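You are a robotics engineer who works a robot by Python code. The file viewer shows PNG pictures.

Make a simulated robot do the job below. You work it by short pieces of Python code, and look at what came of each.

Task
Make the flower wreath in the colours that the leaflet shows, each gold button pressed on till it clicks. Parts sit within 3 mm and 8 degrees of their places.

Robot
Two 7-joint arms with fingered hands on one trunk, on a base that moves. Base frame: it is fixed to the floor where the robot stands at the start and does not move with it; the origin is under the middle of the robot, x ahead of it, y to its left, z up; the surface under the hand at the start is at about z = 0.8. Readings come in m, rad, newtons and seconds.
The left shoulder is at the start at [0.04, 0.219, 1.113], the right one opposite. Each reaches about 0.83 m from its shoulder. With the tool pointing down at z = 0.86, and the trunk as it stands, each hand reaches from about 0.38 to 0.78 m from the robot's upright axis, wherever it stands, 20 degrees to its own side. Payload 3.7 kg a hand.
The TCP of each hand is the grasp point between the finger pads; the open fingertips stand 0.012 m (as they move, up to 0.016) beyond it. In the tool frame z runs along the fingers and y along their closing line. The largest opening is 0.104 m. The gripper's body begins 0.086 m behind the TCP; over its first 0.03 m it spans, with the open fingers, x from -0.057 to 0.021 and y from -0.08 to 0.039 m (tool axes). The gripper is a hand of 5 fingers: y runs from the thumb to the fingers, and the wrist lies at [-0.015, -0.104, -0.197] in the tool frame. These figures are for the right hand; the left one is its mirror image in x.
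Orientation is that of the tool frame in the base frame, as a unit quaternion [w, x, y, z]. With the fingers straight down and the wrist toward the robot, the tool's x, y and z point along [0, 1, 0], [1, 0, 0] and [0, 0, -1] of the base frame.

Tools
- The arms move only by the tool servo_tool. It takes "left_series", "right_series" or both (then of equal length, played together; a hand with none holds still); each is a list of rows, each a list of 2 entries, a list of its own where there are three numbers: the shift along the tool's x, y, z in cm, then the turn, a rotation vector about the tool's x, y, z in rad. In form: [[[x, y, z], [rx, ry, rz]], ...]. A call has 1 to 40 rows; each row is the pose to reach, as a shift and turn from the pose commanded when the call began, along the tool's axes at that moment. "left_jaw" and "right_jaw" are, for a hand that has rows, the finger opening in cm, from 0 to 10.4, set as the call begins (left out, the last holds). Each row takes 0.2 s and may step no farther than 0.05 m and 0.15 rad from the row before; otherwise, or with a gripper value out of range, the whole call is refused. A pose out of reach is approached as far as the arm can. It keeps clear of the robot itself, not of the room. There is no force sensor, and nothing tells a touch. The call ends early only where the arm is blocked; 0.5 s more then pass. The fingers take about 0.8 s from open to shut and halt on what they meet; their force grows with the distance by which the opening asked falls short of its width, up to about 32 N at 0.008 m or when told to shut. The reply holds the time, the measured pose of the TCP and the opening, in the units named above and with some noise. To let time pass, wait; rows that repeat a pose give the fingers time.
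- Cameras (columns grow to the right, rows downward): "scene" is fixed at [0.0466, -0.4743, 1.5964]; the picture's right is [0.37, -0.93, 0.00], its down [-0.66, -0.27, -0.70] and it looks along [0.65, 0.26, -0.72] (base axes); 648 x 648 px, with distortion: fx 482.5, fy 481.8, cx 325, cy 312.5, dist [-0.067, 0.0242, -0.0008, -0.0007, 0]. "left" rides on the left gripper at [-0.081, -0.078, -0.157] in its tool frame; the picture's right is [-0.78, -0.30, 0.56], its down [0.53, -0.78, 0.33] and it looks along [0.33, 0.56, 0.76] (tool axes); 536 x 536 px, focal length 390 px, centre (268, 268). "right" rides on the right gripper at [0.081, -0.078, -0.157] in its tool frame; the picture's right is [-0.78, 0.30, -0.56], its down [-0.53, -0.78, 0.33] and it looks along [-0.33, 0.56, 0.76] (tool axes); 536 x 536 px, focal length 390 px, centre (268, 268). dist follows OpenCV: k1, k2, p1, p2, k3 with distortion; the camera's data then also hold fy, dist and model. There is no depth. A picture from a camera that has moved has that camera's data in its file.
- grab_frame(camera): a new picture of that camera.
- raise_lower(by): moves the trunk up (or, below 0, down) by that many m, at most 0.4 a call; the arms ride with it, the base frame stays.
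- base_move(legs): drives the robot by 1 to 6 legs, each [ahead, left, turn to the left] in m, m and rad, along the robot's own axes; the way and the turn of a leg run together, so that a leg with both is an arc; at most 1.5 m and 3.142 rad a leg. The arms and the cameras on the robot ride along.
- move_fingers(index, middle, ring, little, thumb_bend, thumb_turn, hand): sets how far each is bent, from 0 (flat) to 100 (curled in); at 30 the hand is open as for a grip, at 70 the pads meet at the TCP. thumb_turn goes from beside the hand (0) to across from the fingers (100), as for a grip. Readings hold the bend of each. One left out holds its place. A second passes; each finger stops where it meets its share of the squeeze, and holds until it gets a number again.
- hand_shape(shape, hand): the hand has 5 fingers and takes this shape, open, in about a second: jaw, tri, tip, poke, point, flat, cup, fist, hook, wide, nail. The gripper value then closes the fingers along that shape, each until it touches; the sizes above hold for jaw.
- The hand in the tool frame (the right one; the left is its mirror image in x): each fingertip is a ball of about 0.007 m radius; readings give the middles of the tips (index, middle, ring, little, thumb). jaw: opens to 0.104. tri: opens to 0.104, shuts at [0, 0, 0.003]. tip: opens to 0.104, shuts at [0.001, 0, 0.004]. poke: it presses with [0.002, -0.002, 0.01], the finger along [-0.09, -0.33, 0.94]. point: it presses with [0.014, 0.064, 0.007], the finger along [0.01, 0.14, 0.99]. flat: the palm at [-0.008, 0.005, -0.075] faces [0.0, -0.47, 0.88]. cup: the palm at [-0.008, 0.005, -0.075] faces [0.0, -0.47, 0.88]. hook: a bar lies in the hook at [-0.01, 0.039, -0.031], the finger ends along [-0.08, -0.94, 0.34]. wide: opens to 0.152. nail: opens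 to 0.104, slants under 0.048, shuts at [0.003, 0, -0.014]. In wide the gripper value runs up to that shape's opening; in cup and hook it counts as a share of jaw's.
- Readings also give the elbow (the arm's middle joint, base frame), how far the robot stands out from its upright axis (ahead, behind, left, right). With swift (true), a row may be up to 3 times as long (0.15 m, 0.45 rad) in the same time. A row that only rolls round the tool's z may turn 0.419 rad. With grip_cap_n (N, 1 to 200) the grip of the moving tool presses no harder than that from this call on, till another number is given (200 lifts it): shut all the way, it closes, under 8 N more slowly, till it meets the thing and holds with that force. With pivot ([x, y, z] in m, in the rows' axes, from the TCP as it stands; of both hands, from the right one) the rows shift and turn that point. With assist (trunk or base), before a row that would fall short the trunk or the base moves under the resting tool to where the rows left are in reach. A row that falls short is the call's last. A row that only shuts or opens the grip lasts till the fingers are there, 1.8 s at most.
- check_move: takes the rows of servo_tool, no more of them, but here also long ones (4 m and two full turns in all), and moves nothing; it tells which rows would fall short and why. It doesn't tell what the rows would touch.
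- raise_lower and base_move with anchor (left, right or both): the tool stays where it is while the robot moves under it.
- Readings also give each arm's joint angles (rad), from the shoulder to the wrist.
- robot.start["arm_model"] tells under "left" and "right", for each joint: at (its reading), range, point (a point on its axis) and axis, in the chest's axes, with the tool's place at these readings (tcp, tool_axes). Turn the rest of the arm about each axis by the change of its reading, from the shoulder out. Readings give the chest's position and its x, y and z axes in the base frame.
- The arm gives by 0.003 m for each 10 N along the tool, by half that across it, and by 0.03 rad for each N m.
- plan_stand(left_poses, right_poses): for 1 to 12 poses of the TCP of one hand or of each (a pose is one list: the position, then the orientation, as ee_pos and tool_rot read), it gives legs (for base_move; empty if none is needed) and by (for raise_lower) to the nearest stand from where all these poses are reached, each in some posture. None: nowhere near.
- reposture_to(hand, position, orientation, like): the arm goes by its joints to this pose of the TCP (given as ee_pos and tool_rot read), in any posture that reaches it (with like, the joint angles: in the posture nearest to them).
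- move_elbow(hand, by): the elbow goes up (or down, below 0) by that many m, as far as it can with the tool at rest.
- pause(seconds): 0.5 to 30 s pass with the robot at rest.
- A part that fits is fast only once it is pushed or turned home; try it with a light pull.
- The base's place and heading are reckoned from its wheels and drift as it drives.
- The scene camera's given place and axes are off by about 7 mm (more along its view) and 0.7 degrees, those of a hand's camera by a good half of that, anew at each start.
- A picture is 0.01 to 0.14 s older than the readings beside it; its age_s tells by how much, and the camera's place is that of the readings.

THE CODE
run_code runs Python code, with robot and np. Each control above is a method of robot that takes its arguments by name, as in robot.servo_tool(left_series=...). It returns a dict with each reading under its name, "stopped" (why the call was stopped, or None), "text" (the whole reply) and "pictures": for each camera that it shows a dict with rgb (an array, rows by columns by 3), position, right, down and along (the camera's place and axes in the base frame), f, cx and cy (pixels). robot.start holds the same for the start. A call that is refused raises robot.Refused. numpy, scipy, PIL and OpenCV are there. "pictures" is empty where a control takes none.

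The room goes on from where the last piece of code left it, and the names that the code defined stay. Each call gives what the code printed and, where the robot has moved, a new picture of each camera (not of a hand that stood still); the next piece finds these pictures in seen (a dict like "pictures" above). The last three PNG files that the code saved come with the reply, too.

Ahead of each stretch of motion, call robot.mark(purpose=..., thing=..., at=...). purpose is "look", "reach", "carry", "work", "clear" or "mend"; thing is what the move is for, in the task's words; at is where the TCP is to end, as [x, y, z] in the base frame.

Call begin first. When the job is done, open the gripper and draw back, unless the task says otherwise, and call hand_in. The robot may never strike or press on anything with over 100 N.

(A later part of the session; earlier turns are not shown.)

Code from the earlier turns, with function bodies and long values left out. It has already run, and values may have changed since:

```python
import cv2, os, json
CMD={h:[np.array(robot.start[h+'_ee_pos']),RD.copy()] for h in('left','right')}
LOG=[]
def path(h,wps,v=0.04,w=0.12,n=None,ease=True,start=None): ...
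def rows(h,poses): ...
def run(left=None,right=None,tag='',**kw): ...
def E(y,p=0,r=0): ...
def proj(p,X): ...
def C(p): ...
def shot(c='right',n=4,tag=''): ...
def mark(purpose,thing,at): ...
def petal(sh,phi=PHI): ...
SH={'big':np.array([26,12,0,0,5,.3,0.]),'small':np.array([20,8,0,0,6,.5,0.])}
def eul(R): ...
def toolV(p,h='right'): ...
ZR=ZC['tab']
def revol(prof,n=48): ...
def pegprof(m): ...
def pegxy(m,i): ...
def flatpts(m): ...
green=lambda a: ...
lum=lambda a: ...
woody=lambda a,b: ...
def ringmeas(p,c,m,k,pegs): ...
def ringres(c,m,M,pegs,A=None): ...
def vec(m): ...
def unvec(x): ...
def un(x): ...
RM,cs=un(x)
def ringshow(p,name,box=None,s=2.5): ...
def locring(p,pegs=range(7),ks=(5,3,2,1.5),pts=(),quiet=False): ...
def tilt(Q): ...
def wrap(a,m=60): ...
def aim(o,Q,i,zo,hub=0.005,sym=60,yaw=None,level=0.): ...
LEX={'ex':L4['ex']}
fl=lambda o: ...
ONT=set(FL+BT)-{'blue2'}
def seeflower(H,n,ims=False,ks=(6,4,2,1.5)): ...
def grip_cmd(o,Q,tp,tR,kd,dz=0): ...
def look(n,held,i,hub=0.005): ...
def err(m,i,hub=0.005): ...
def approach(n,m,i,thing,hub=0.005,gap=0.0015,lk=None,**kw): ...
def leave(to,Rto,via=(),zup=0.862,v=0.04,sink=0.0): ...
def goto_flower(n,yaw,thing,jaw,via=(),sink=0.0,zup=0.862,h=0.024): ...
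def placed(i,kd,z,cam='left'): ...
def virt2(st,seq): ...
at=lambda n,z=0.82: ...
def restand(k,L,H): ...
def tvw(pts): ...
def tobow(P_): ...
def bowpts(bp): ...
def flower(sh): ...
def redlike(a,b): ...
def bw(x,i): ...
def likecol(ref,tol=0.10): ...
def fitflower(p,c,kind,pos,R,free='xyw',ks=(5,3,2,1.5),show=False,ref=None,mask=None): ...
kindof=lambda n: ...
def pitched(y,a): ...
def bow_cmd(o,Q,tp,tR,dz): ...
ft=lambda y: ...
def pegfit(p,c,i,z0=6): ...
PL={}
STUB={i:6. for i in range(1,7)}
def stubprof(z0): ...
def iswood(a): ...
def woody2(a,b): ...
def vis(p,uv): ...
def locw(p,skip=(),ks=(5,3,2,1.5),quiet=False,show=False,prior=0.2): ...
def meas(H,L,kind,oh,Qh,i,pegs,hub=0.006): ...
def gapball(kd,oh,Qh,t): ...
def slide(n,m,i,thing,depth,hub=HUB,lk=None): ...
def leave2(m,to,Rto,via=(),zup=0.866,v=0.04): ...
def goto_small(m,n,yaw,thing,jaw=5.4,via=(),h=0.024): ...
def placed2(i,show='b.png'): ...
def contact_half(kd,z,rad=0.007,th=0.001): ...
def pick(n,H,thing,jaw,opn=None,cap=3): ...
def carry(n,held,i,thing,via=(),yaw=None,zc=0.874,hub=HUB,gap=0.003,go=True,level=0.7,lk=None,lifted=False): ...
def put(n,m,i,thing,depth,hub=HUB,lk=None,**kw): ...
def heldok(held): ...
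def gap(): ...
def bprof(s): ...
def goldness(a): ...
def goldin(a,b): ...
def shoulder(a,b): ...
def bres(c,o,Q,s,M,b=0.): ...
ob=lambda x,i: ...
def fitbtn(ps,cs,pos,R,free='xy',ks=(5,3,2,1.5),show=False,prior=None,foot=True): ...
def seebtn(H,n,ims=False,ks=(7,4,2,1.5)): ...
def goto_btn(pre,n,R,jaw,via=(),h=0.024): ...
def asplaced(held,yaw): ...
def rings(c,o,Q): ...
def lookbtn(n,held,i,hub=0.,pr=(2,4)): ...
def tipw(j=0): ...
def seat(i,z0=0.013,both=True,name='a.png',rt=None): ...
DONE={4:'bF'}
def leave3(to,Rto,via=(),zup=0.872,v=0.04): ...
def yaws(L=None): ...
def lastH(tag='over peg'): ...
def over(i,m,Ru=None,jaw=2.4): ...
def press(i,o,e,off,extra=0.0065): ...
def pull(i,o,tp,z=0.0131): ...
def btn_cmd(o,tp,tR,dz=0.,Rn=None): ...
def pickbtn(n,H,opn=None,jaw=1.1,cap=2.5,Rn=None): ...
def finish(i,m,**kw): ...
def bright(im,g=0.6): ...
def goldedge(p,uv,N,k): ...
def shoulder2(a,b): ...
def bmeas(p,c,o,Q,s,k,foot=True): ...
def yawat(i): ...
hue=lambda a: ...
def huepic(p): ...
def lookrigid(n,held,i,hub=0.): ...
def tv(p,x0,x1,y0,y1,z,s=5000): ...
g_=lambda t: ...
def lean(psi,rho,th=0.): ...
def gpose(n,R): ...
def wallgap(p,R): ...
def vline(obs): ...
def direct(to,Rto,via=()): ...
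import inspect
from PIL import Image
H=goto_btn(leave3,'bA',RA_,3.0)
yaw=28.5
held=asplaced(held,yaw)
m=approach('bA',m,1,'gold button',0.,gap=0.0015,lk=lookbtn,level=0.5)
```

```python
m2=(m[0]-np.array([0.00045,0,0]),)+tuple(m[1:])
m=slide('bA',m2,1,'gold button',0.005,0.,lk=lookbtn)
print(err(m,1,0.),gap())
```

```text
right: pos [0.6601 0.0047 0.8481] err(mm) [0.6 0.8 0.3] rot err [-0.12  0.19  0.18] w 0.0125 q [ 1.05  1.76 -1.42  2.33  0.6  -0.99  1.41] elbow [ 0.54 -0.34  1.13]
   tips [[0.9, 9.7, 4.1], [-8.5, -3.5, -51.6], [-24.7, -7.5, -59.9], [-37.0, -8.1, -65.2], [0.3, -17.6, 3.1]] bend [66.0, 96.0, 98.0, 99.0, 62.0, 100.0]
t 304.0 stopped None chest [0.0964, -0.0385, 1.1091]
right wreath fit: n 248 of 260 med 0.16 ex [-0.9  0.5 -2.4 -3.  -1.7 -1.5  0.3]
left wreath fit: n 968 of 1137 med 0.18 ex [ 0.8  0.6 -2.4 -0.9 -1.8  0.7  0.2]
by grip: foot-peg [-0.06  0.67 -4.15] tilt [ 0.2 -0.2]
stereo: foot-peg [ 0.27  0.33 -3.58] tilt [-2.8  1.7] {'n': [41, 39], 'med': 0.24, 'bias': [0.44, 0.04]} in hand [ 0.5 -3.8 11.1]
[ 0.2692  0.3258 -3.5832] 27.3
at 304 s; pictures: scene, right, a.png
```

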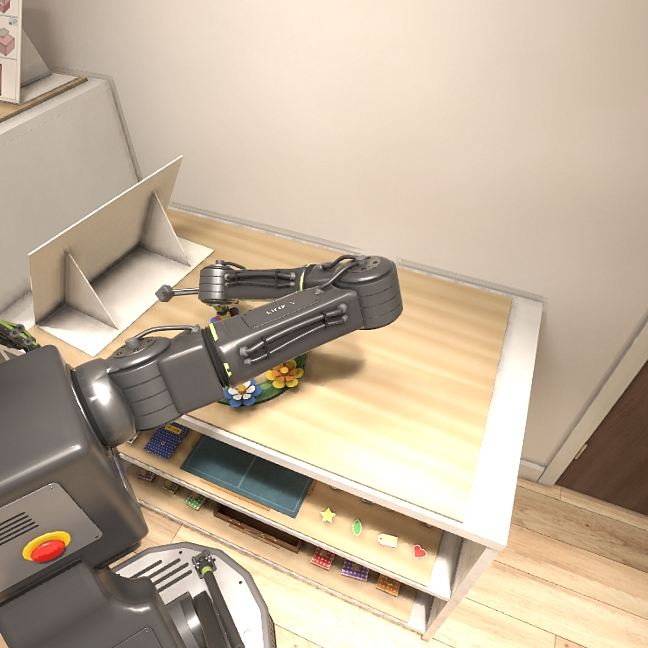

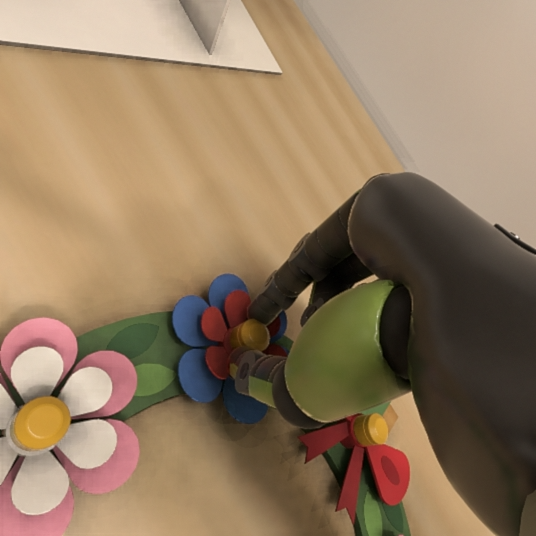

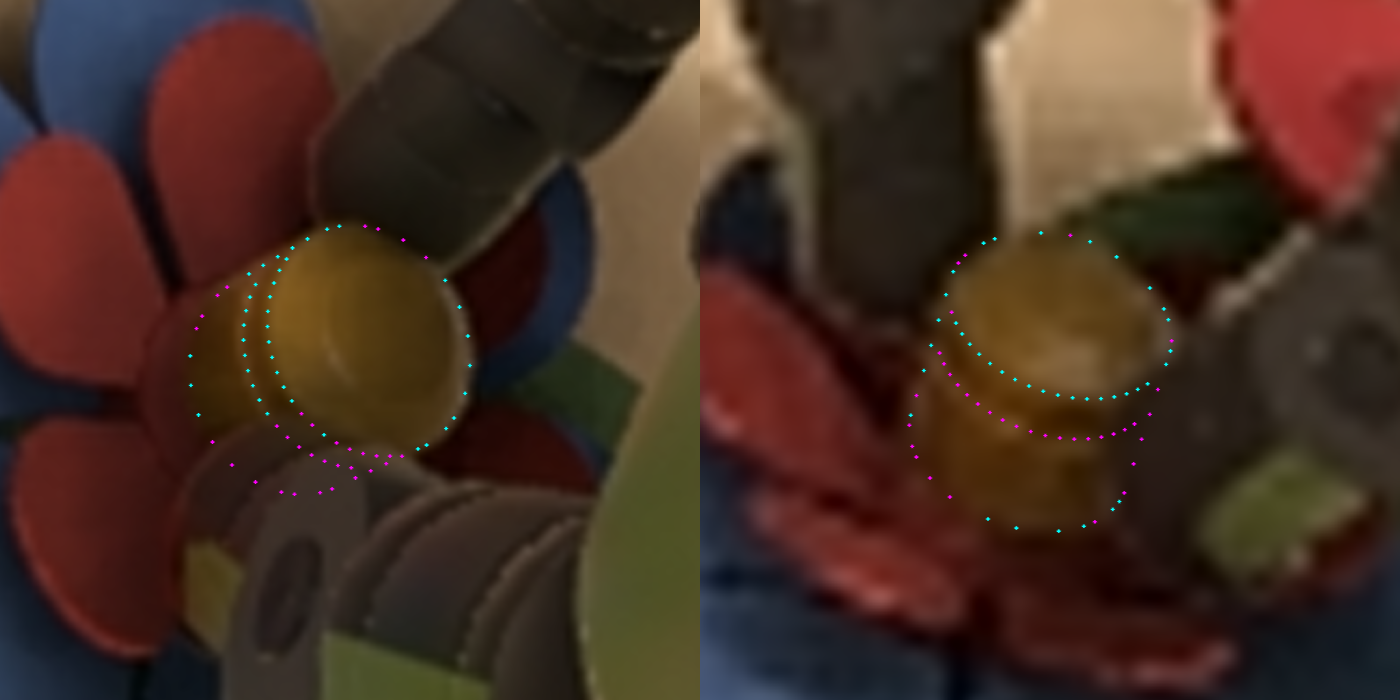

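```python
ok=finish(1,m);print(ok)
```

```text
right: pos [ 0.6407 -0.0068  0.8577] err(mm) [ 0.8 -0.3 -0.9] rot err [-0.31 -0.08  0.21] w 0.0233 q [ 1.06  1.8  -1.36  2.37  0.79 -1.04  1.31] elbow [ 0.53 -0.35  1.14]
   tips [[0.4, 18.7, 4.3], [-9.0, -2.7, -48.1], [-25.6, -7.2, -55.7], [-36.4, -8.1, -62.5], [-0.4, -19.4, 2.6]] bend [60.0, 93.0, 95.0, 96.0, 60.0, 100.0]
t 306.1 stopped None chest [0.0959, -0.0388, 1.1091]
peg 1 foot z 13.86 {'n': [47, 37], 'med': 0.22, 'bias': [0.09, 0.24]} free [ 0.46 -0.46 13.76] [-1.8  1.2] {'n': [52, 35], 'med': 0.2, 'bias': [0.46, 0.2]}
index ball over button top [-1.9 -1.1  7.9]
right: pos [0.6615 0.0056 0.849 ] err(mm) [ 2.8  1.3 -1.5] rot err [-0.04  0.16  0.05] w 0.0238 q [ 1.05  1.74 -1.35  2.28  0.8  -1.02  1.28] elbow [ 0.54 -0.33  1.13]
   tips [[0.4, 18.7, 4.3], [-8.5, -3.4, -46.0], [-25.6, -7.2, -55.7], [-36.4, -8.1, -62.5], [-0.4, -19.4, 2.6]] bend [60.0, 93.0, 95.0, 96.0, 60.0, 100.0]
t 308.2 stopped None chest [0.0965, -0.0384, 1.1091]
peg 1 foot z 12.46 {'n': [43, 40], 'med': 0.26, 'bias': [0.67, 0.44]} free [ 0.06 -0.07 13.08] [-1.9  1.4] {'n': [50, 38], 'med': 0.17, 'bias': [0.37, 0.2]}
foot in tool [-0.9 -2.7 16.9]
CHECK after press
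False
at 308 s; pictures: scene, right, b.png, a.png
```

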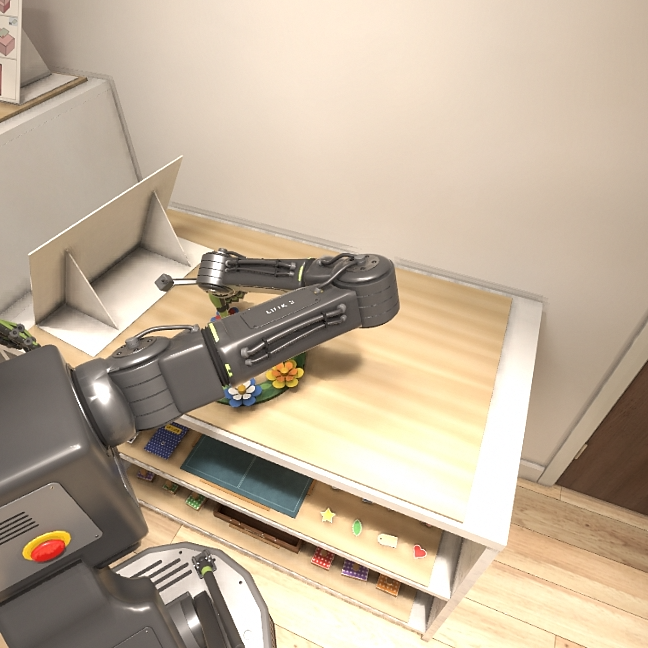

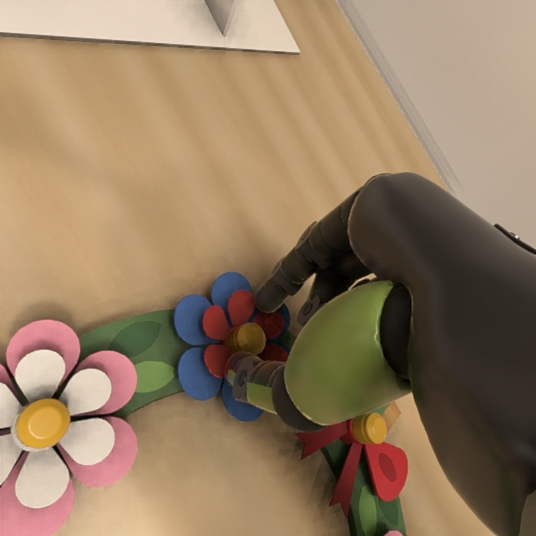

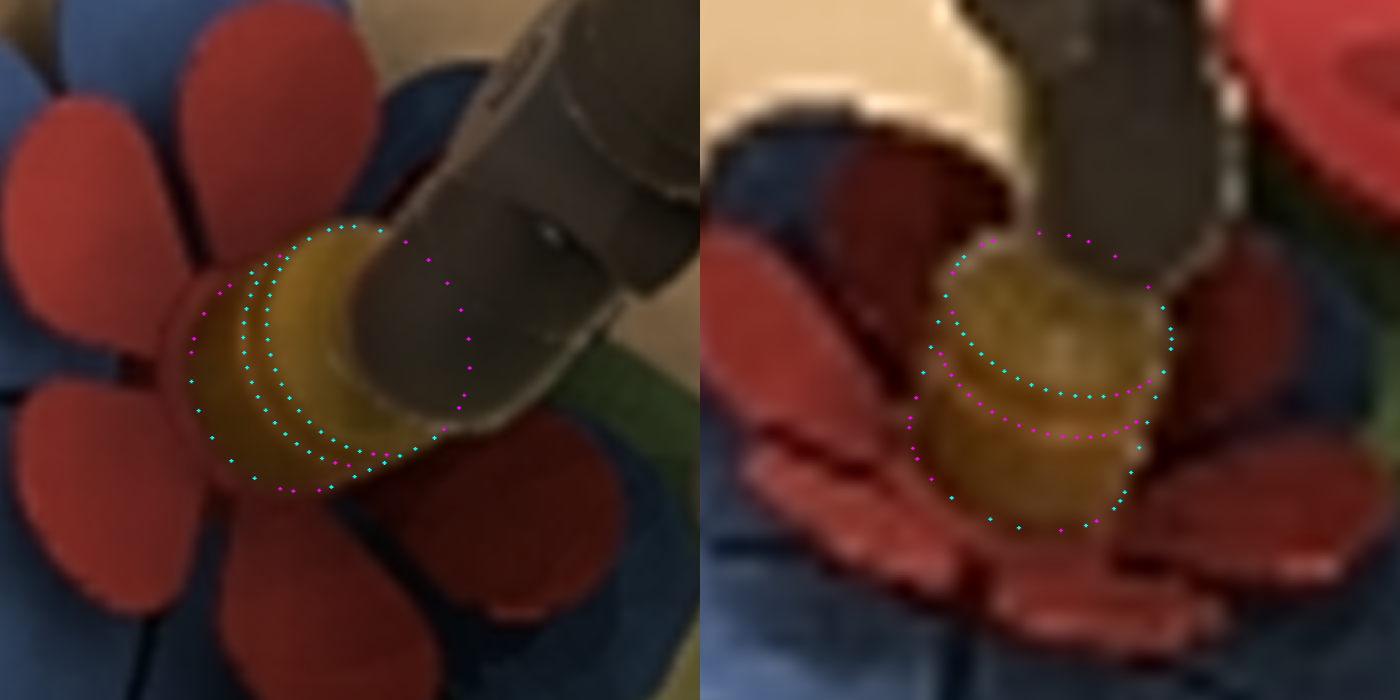

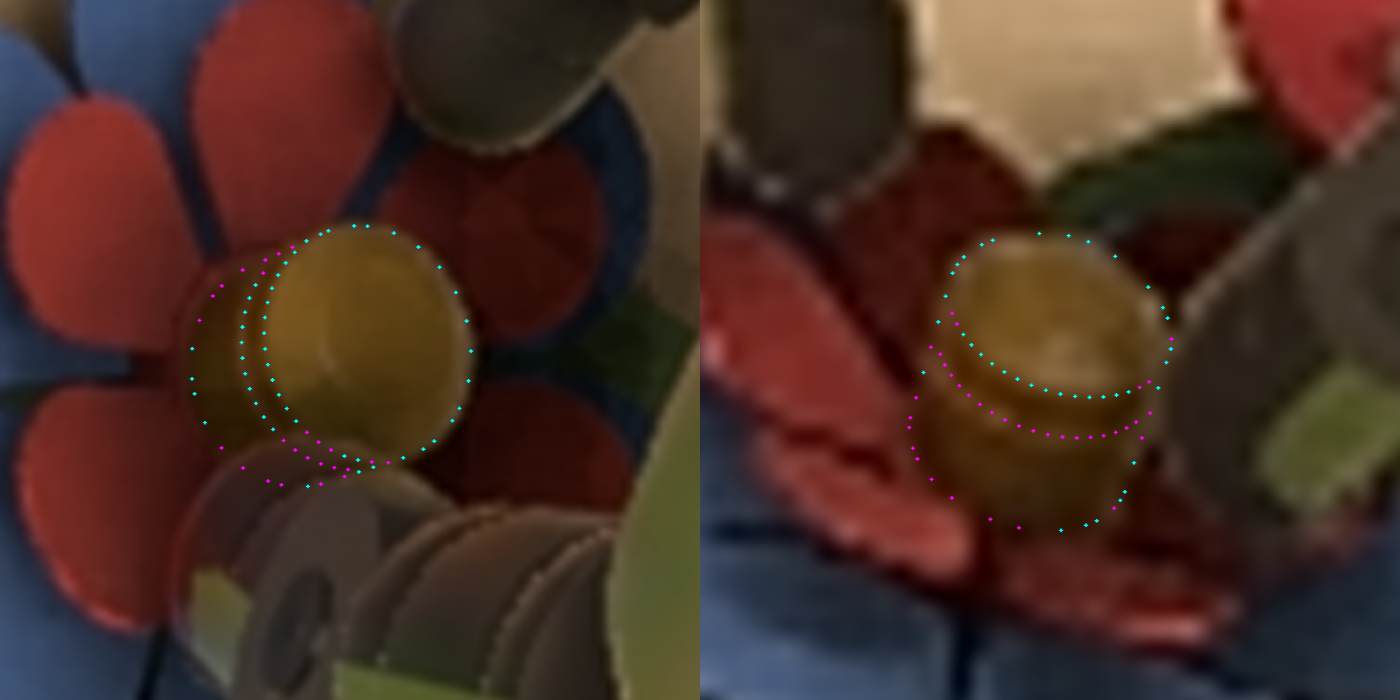

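```python
for k in range(2): o,H=seat(1,0.0125)
tp,tR=toolV(H);print((tR.T@(o-tp)*1000).round(1))
o2=pull(1,o,tp);print((o2[2]-ZR)*1000)
```

```text
peg 1 foot z 12.46 {'n': [43, 38], 'med': 0.26, 'bias': [0.68, 0.41]} free [ 0.05 -0.05 13.07] [-1.9  1.2] {'n': [49, 36], 'med': 0.18, 'bias': [0.4, 0.24]}
peg 1 foot z 12.47 {'n': [43, 40], 'med': 0.27, 'bias': [0.66, 0.4]} free [ 0.06 -0.07 13.06] [-1.9  1.3] {'n': [47, 37], 'med': 0.19, 'bias': [0.41, 0.25]}
[-0.9 -2.7 16.9]
right: pos [0.6584 0.0025 0.8506] err(mm) [ 0.6 -0.5 -1.1] rot err [-0.16 -0.04  0.05] w 0.012 q [ 1.05  1.75 -1.35  2.29  0.8  -1.02  1.28] elbow [ 0.54 -0.33  1.13]
   tips [[0.6, 11.2, 4.2], [-8.3, -2.5, -49.4], [-23.7, -7.1, -57.3], [-36.5, -8.4, -63.7], [0.3, -14.3, 2.1]] bend [66.0, 94.0, 96.0, 98.0, 64.0, 100.0]
t 310.4 stopped None chest [0.0966, -0.0384, 1.1091]
peg 1 foot z 12.39 {'n': [27, 27], 'med': 0.36, 'bias': [0.32, -0.05]} free [-0.48 -0.67 12.91] [1.1 4. ] {'n': [32, 28], 'med': 0.33, 'bias': [0.34, 0.07]}
after pull: foot in tool [ 0.  -1.7 17.7] gap 25.500000000000004
12.910668567145178
at 310 s; pictures: scene, right, a.png
```

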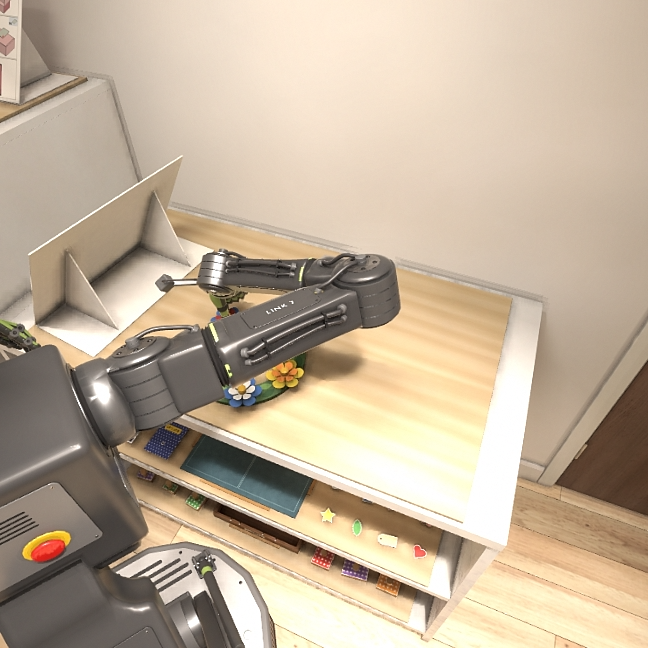

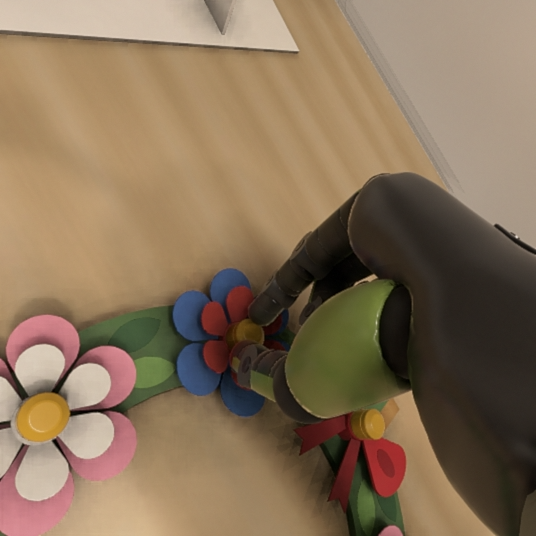

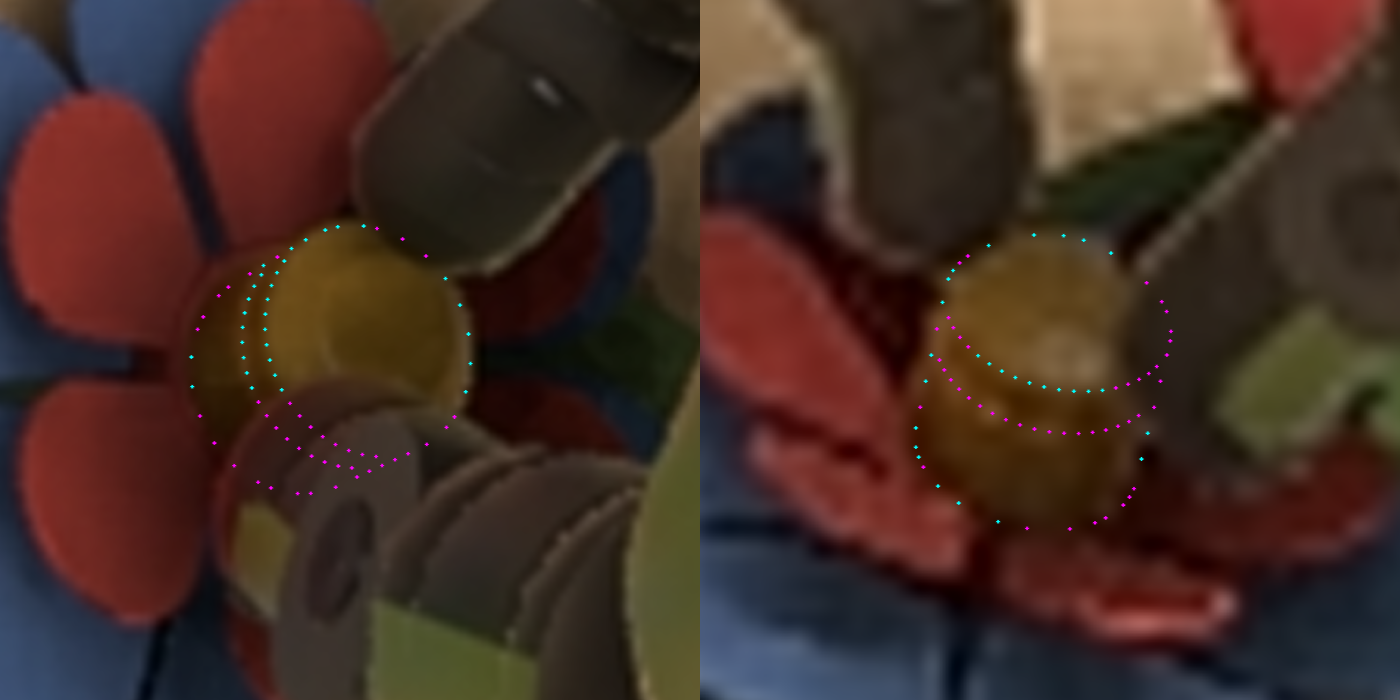

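```python
DONE[1]='bA';STUB.pop(1,None)
cp=np.array([0.081,-0.078,-0.157]);cR=np.array([[-0.78,0.30,-0.56],[-0.53,-0.78,0.33],[-0.33,0.56,0.76]])
P=np.array([pegxy(RM,i)+[0,0,0.015] for i in range(7)]);print(P.round(3))
res=[]
for yaw in [20,28.5,40]:
  for x in np.arange(0.46,0.66,0.02):
    for y in np.arange(-0.32,-0.1,0.02):
      for z in [0.95,0.98,1.01]:
        R=E(yaw);c=np.array([x,y,z])+R@cp;v=(P-c)@R@cR.T;uv=268+390*v[:,:2]/v[:,2:]
        rr=390*0.045/v[:,2]
        mg=min((uv[:,0]-rr).min(),(uv[:,1]-rr).min(),(536-uv[:,1]-rr).min())
        hm=np.min(np.maximum(225-uv[:,0],np.minimum(300-uv[:,1],(520-uv[:,0]-uv[:,1])*0.7))-rr*0.6)
        res.append((min(mg,hm),yaw,x,y,z))
res.sort(reverse=True)
for r in res[:15]: print(np.round(r,2))
```

```text
[[ 0.693 -0.078  0.836]
 [ 0.655  0.005  0.836]
 [ 0.567  0.027  0.836]
 [ 0.495 -0.028  0.836]
 [ 0.492 -0.119  0.836]
 [ 0.562 -0.177  0.836]
 [ 0.651 -0.159  0.836]]
[13.59 40.    0.46 -0.3   1.01]
[11.95 40.    0.48 -0.28  1.01]
[10.71 40.    0.46 -0.28  1.01]
[ 5.78 40.    0.46 -0.28  0.98]
[ 4.72 40.    0.48 -0.3   1.01]
[ 2.28 40.    0.48 -0.28  0.98]
[ 1.11 40.    0.48 -0.26  1.01]
[-1.67 40.    0.46 -0.32  1.01]
[-2.71 40.    0.48 -0.26  0.98]
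[-3.01 28.5   0.46 -0.24  0.98]
[-4.11 28.5   0.46 -0.24  1.01]
[-4.92 40.    0.46 -0.26  1.01]
[-5.18 40.    0.48 -0.32  1.01]
[-5.71 40.    0.5  -0.26  0.98]
[-6.62 40.    0.5  -0.26  1.01]
at 310 s; pictures: none, as the robot has not moved
```

```python
p0,R0=CMD['right'];to=np.array([0.48,-0.22,1.0]);Rt=E(36)
a=[(p0+[0,0,0.006],R0),(p0+[0,0,0.022],R0)]
pl=a+path('right',[(p0+[-0.025,-0.03,0.075],R0),(to,Rt)],v=0.04,start=list(a[-1]))
r=robot.check_move(right_series=rows('right',pl));print(len(pl),r['text'])
if 'every row' in r['text']:
    mark('clear','flower wreath',to);run(right=pl,right_jaw=8.0,grip_cap_n=200)
```

```text
11 right hand would fall short: row 6, 7, 8, 9, 10, 11 (row 6: joint 4 at its end (1 is at the shoulder); short by 0.02 m and 0.017 rad; the last pose is in reach with the trunk moved by -0.05 m; with assist the robot looks for a place from which the rows are in reach)
right fingertips at the last pose, as now bent (base frame): [[0.49, -0.208, 0.995], [0.485, -0.225, 1.049], [0.491, -0.239, 1.056], [0.497, -0.249, 1.063], [0.471, -0.224, 0.997]]
at 310 s; pictures: scene
```

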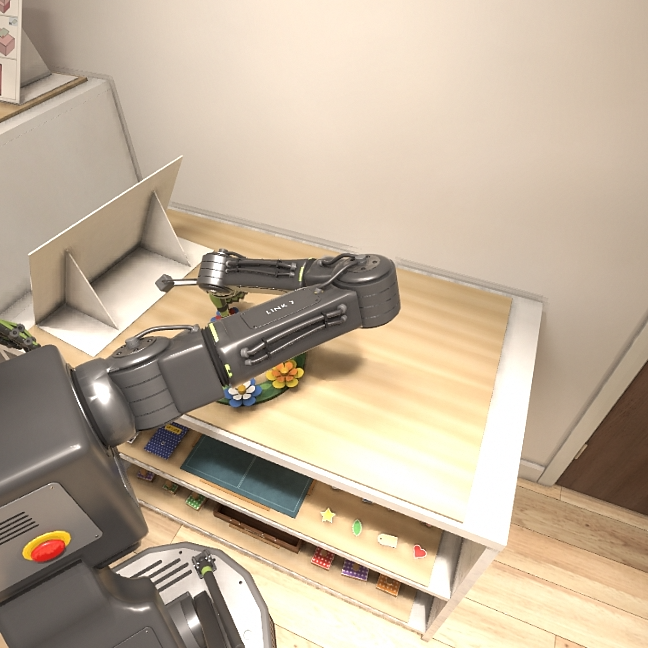

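```python
def retreat(to,yaw,pitch=0):
    Rt=lean(yaw,0,pitch) if pitch else E(yaw);to=np.array(to);d=(to-p0)*[1,1,0];d/=np.linalg.norm(d)
    a=[(p0+[0,0,0.006],R0),(p0+[0,0,0.022],R0)]
    return a+path('right',[(p0+d*0.035+[0,0,0.07],R0),(to,Rt)],v=0.04,start=list(a[-1]))
def view(to,R):
    c=np.array(to)+R@cp;v=(P-c)@R@cR.T;return (268+390*v[:,:2]/v[:,2:]).round().astype(int).tolist()
for to,yaw,pt in [((0.66,-0.28,0.97),28.5,0),((0.68,-0.28,0.98),20,0),((0.64,-0.30,0.97),20,0),((0.62,-0.32,0.97),10,0),((0.68,-0.20,0.98),28.5,0),((0.64,-0.28,0.98),28.5,15),((0.70,-0.30,0.98),35,0),((0.66,-0.10,0.98),28.5,0),((0.64,-0.05,0.98),28.5,15)]:
    pl=retreat(to,yaw,pt);r=robot.check_move(right_series=rows('right',pl));print(to,yaw,pt,len(pl),r['text'].split('\n')[0][:110]);print('   ',view(to,pl[-1][1]))
```

```text
(0.66, -0.28, 0.97) 28.5 0 11 every row is in reach
    [[59, 135], [-55, 49], [-257, 27], [-428, 134], [-321, 302], [-68, 328], [65, 242]]
(0.68, -0.28, 0.98) 20 0 11 every row is in reach
    [[-10, 158], [-162, 77], [-422, 82], [-618, 245], [-430, 418], [-122, 394], [13, 276]]
(0.64, -0.3, 0.97) 20 0 12 every row is in reach
    [[24, 111], [-114, 28], [-342, 19], [-500, 152], [-335, 315], [-70, 315], [48, 219]]
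(0.62, -0.32, 0.97) 10 0 13 every row is in reach
    [[-35, 88], [-211, 9], [-484, 21], [-622, 192], [-371, 343], [-87, 309], [14, 199]]
(0.68, -0.2, 0.98) 28.5 0 9 every row is in reach
    [[89, 235], [-24, 157], [-221, 162], [-386, 307], [-278, 478], [-30, 467], [97, 352]]
(0.64, -0.28, 0.98) 28.5 15 11 every row is in reach
    [[45, 189], [-63, 115], [-257, 90], [-450, 178], [-353, 343], [-77, 366], [54, 282]]
(0.7, -0.3, 0.98) 35 0 12 every row is in reach
    [[25, 126], [-80, 33], [-287, -7], [-493, 74], [-429, 249], [-156, 303], [10, 231]]
(0.66, -0.1, 0.98) 28.5 0 7 every row is in reach
    [[179, 328], [80, 263], [-79, 293], [-196, 458], [-97, 615], [99, 578], [194, 447]]
(0.64, -0.05, 0.98) 28.5 15 7 right hand would fall short: row 6, 7 (row 6: joint 4 at its end (1 is at the shoulder); short by 0.004 m and 
    [[210, 409], [111, 350], [-40, 397], [-166, 612], [-46, 815], [170, 717], [243, 537]]
at 310 s; pictures: scene
```

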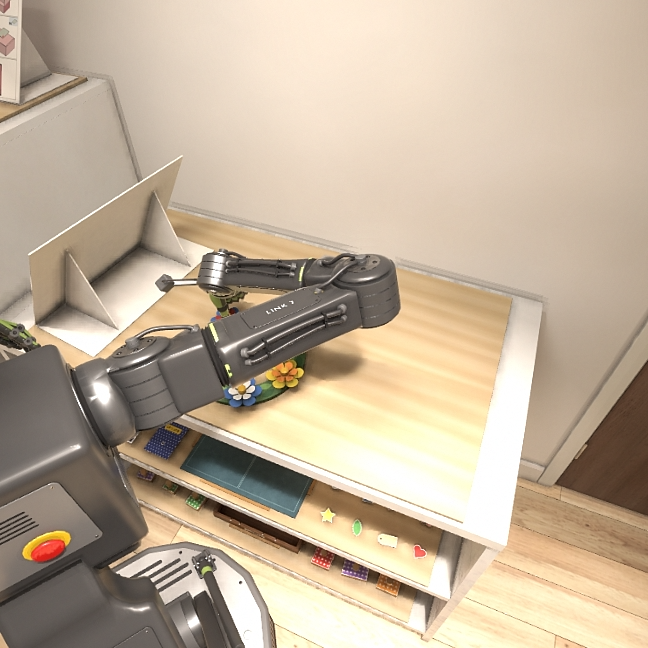

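```python
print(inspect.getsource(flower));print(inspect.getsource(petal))
for kd,o,Q in PL[1]:
    f=flower(kd);pts=f[0] if isinstance(f,tuple) else f
    pts=np.array(pts).reshape(-1,3);print(kd,((o[2]-ZR)*1000).round(1),'top',((o[2]+pts[:,2].max()-ZR)*1000).round(1),'r',np.hypot(pts[:,0],pts[:,1]).max())
```

```text
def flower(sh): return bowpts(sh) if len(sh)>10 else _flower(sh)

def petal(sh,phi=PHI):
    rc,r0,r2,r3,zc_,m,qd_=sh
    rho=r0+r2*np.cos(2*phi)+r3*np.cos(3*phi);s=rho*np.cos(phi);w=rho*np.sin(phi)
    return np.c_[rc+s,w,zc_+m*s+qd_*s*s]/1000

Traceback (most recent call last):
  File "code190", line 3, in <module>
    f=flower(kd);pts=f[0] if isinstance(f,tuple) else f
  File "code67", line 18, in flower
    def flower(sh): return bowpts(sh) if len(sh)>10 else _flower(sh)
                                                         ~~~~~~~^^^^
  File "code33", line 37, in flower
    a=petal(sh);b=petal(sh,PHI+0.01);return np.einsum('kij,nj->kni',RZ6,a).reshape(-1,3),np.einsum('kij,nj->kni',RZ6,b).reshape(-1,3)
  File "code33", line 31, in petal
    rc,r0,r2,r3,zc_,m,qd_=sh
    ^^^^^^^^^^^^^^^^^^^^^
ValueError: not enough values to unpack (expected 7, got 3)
at 310 s; pictures: none, as the robot has not moved
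```

```python
for kd,o,Q in PL[1]:
    pts=flower(SH[kd])[0];print(kd,((o[2]-ZR)*1000).round(1),'top',((o[2]+pts[:,2].max()-ZR)*1000).round(1),'r',np.hypot(pts[:,0],pts[:,1]).max())
```

```text
big 5.9 top 12.2 r 0.037793385285919016
small 11.9 top 19.4 r 0.025705919180532923
at 310 s; pictures: none, as the robot has not moved
```

```python
to=np.array([0.66,-0.23,0.98]);pl=retreat(to,28.5)
r=robot.check_move(right_series=rows('right',pl));print(len(pl),r['text'].split('\n')[0])
if 'every row' in r['text']:
    mark('clear','flower wreath',to)
    run(right=pl[:3],right_jaw=2.6,grip_cap_n=200);run(right=pl[3:],right_jaw=9.0)
    for i in range(7): seat(i,0.0126,both=False,name='a.png')
    yaws()
```

```text
10 every row is in reach
right: pos [ 0.6584 -0.0078  0.8908] err(mm) [ 0.5  0.  -2.1] rot err [0.   0.   0.05] w 0.0267 q [ 1.09  1.82 -1.25  2.32  0.96 -1.06  1.17] elbow [ 0.52 -0.35  1.14]
   tips [[-0.3, 19.8, 3.4], [-8.9, -3.8, -46.7], [-23.3, -6.8, -55.8], [-36.3, -7.7, -62.0], [-0.2, -21.2, 2.9]] bend [60.0, 93.0, 95.0, 96.0, 60.0, 100.0]
t 311.5 stopped None chest [0.096, -0.0389, 1.1091]
right: pos [ 0.6588 -0.2326  0.9802] err(mm) [-1.2 -2.6  0.2] rot err [ 0.26 -0.02  0.  ] w 0.0903 q [ 1.36  2.52 -1.31  2.15  1.71 -0.95  0.13] elbow [ 0.32 -0.44  1.17]
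   tips [[0.0, 52.1, 3.8], [-8.9, -3.8, -46.7], [-23.3, -6.8, -55.8], [-36.3, -7.7, -62.0], [0.2, -52.6, 3.3]] bend [35.0, 93.0, 95.0, 96.0, 35.0, 98.0]
t 313.3 stopped None chest [0.0961, -0.038, 1.1101]
peg 0 foot z 12.23 {'n': [47], 'med': 0.18, 'bias': [0.08]} free [ 0.    0.   12.23] [0. 0.] {'n': [47], 'med': 0.18, 'bias': [0.08]}
peg 1 foot z 12.4 {'n': [45], 'med': 0.12, 'bias': [0.15]} free [ 0.   0.  12.4] [0. 0.] {'n': [45], 'med': 0.13, 'bias': [0.15]}
peg 2 foot z 12.5 {'n': [45], 'med': 0.15, 'bias': [-0.02]} free [ 0.   0.  12.5] [0. 0.] {'n': [45], 'med': 0.15, 'bias': [-0.02]}
peg 3 foot z 12.58 {'n': [39], 'med': 0.14, 'bias': [0.17]} free [ 0.    0.   12.58] [0. 0.] {'n': [39], 'med': 0.14, 'bias': [0.16]}
peg 4 foot z 12.56 {'n': [48], 'med': 0.12, 'bias': [0.11]} free [ 0.    0.   12.56] [0. 0.] {'n': [48], 'med': 0.12, 'bias': [0.12]}
peg 5 foot z 12.35 {'n': [35], 'med': 0.15, 'bias': [0.08]} free [ 0.    0.   12.33] [0. 0.] {'n': [35], 'med': 0.14, 'bias': [0.07]}
peg 6 foot z 12.09 {'n': [46], 'med': 0.14, 'bias': [0.19]} free [ 0.    0.   12.09] [0. 0.] {'n': [45], 'med': 0.15, 'bias': [0.19]}
[(1, [(1.5, 71), (-1.3, 86)]), (2, [(-0.4, 84), (3.9, 86)]), (3, [(-1.0, 72), (1.6, 87)]), (4, [(-0.8, 75), (0.5, 86)]), (5, [(-0.5, 78), (-1.2, 72)]), (6, [(0.4, 69), (1.4, 71)])] bow 0.4 11.6 84
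at 313 s; pictures: scene, right, a.png
```

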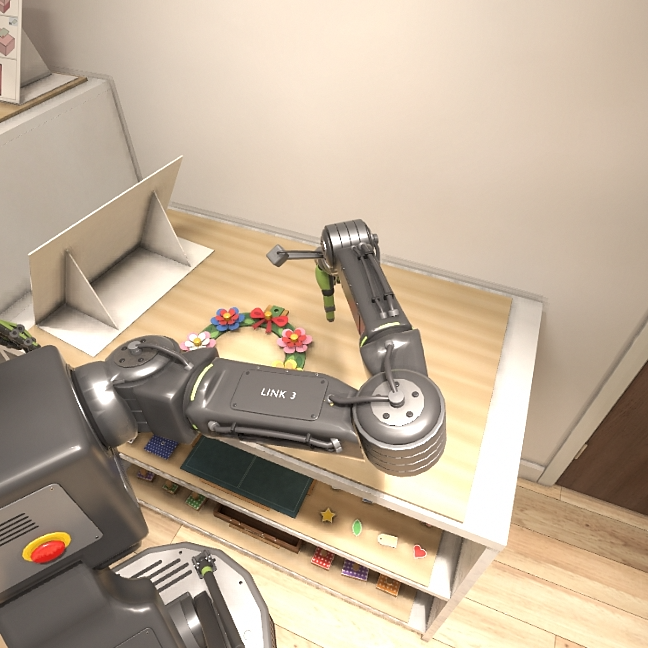

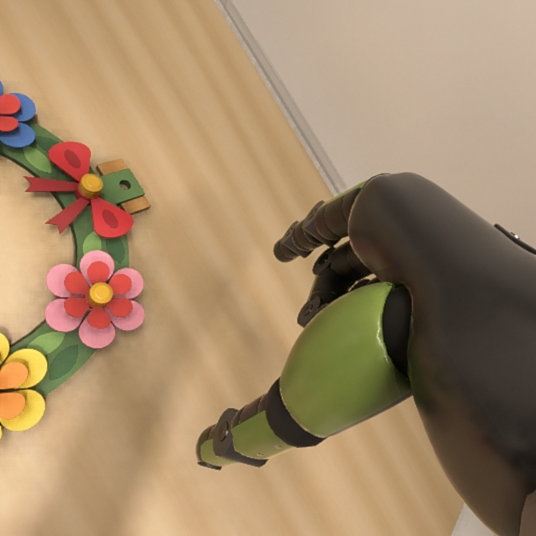

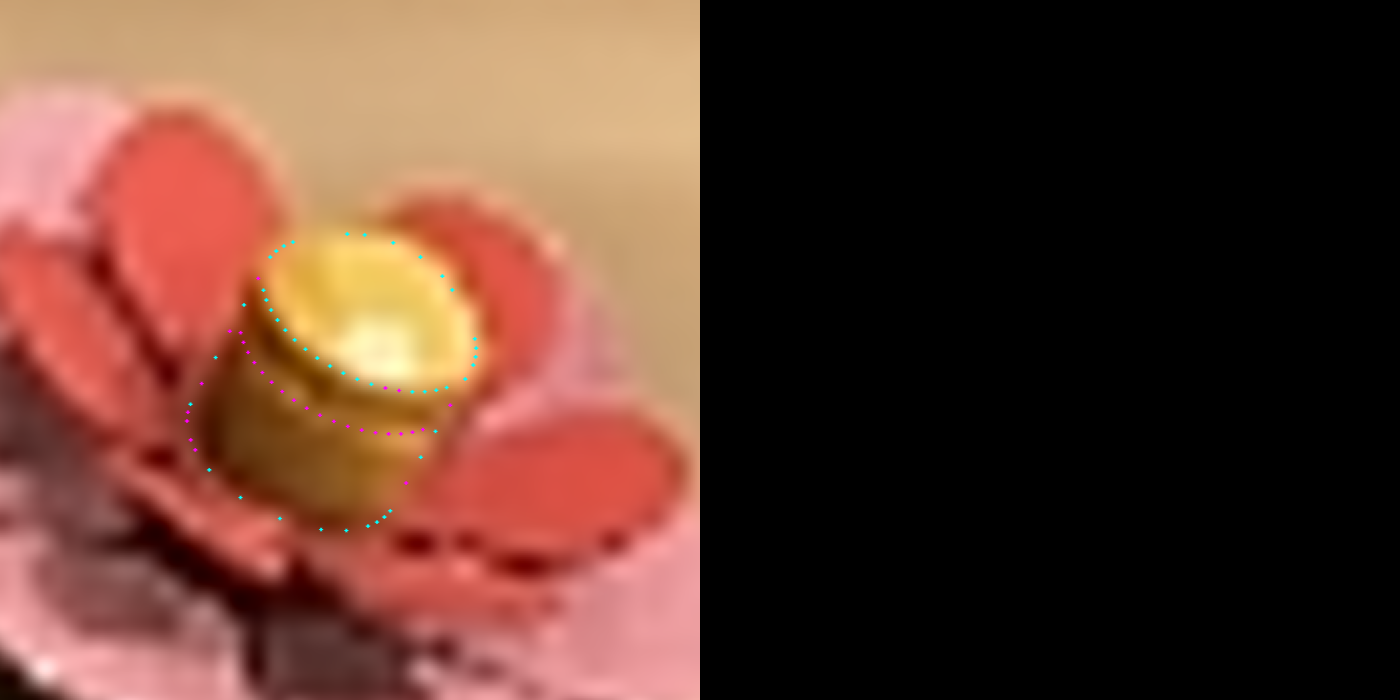

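```python
L=shot('left',8,'final');L['ex']=LEX['ex'].copy();locw(L,ks=(2,1.5));c=C(L)
ctr=P[:,:2].mean(0);n=700;s=0.17
u,v=np.meshgrid(np.linspace(s,-s,n),np.linspace(s,-s,n));W=np.c_[(ctr[0]+v).ravel(),(ctr[1]+u).ravel(),np.full(n*n,ZR+0.012)]
uv=proj(c,W).reshape(n,n,2).astype(np.float32);im=np.asarray(L['rgb']).astype(np.float32)
Image.fromarray(np.clip(cv2.remap(im,uv[...,0],uv[...,1],cv2.INTER_CUBIC),0,255).astype(np.uint8)).save('top.png')
Image.fromarray(np.clip(im,0,255).astype(np.uint8)).save('leftfinal.png')
import os,glob
print(sorted(glob.glob('*.png')));print([(i,p['cam'],p['tag']) for i,p in enumerate(LOG)][:30])
```

```text
left wreath fit: n 1081 of 1188 med 0.15 ex [-0.4  0.3 -2.6 -1.7 -0.7  1.8  0.2]
['a.png', 'b.png', 'c.png', 'l.png', 'left_now.png', 'leftfinal.png', 'r.png', 'right_now.png', 's.png', 'scene_now.png', 'top.png', 'v_left.png', 'v_right.png', 'v_scene.png']
[(0, 'scene', 'start'), (1, 'right', 'start'), (2, 'left', 'start'), (3, 'left', 'start'), (4, 'right', 'start'), (5, 'scene', 'start'), (6, 'left', 'leaflet1'), (7, 'scene', 'leaflet1'), (8, 'left', 'rest'), (9, 'left', 'N1'), (10, 'right', 'N1'), (11, 'scene', 'N1'), (12, 'right', 'tri high'), (13, 'right', 'blue2 hover'), (14, 'scene', 'clear table'), (15, 'right', 'blue2 low'), (16, 'scene', 'after shift'), (17, 'right', 'blue2 down'), (18, 'right', 'blue2 shut'), (19, 'right', 'blue2 lifted'), (20, 'right', 'blue2 down2'), (21, 'right', 'blue2 shut2'), (22, 'right', 'blue2 lifted2'), (23, 'right', 'blue2 down3'), (24, 'right', 'blue2 down4'), (25, 'right', 'blue2 shut3'), (26, 'right', 'blue2 lifted3'), (27, 'right', 'blue2 at peg'), (28, 'left', 'blue2 at peg'), (29, 'right', 'blue2 over peg')]
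at 313 s; pictures: top.png, leftfinal.png
```

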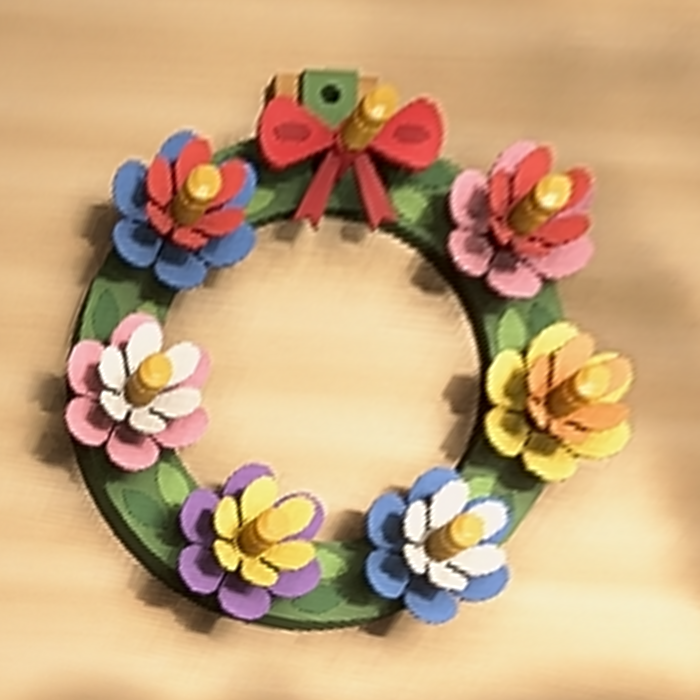

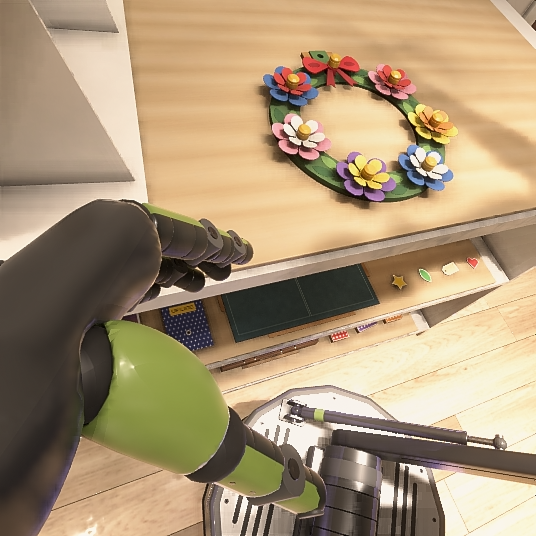

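```python
im=np.clip(np.asarray(LOG[6]['rgb']),0,255).astype(np.uint8)
Image.fromarray(im).resize((1340,1340),Image.BICUBIC).save('l.png')
Image.fromarray(np.clip(np.asarray(LOG[0]['rgb']),0,255).astype(np.uint8)).save('s.png')
```

```text
at 313 s; pictures: l.png, s.png
```

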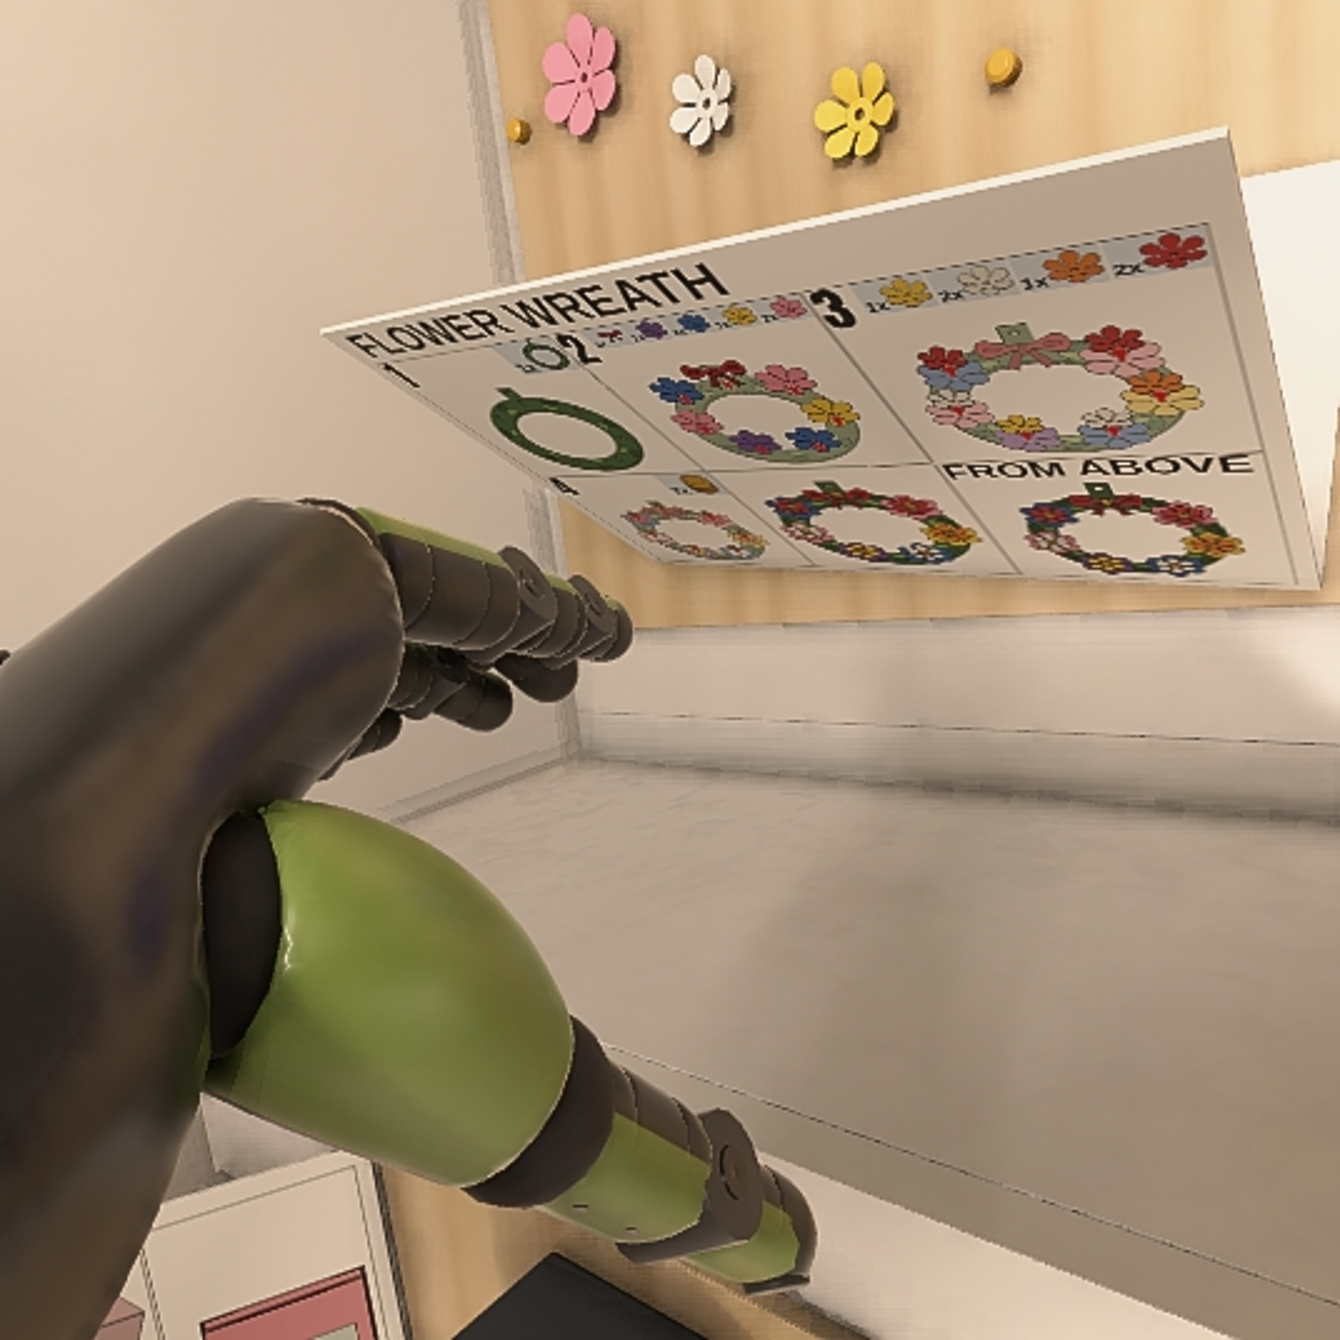

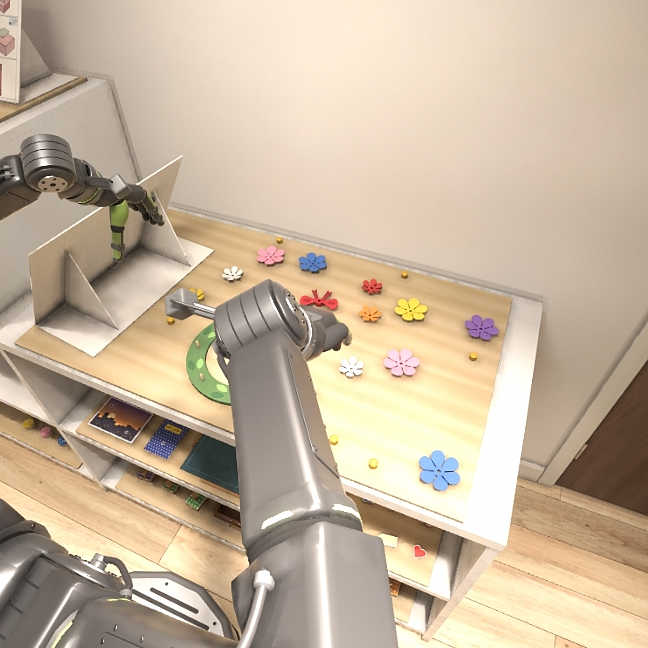

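Request:
hand_in()

```text
Handed in.
```

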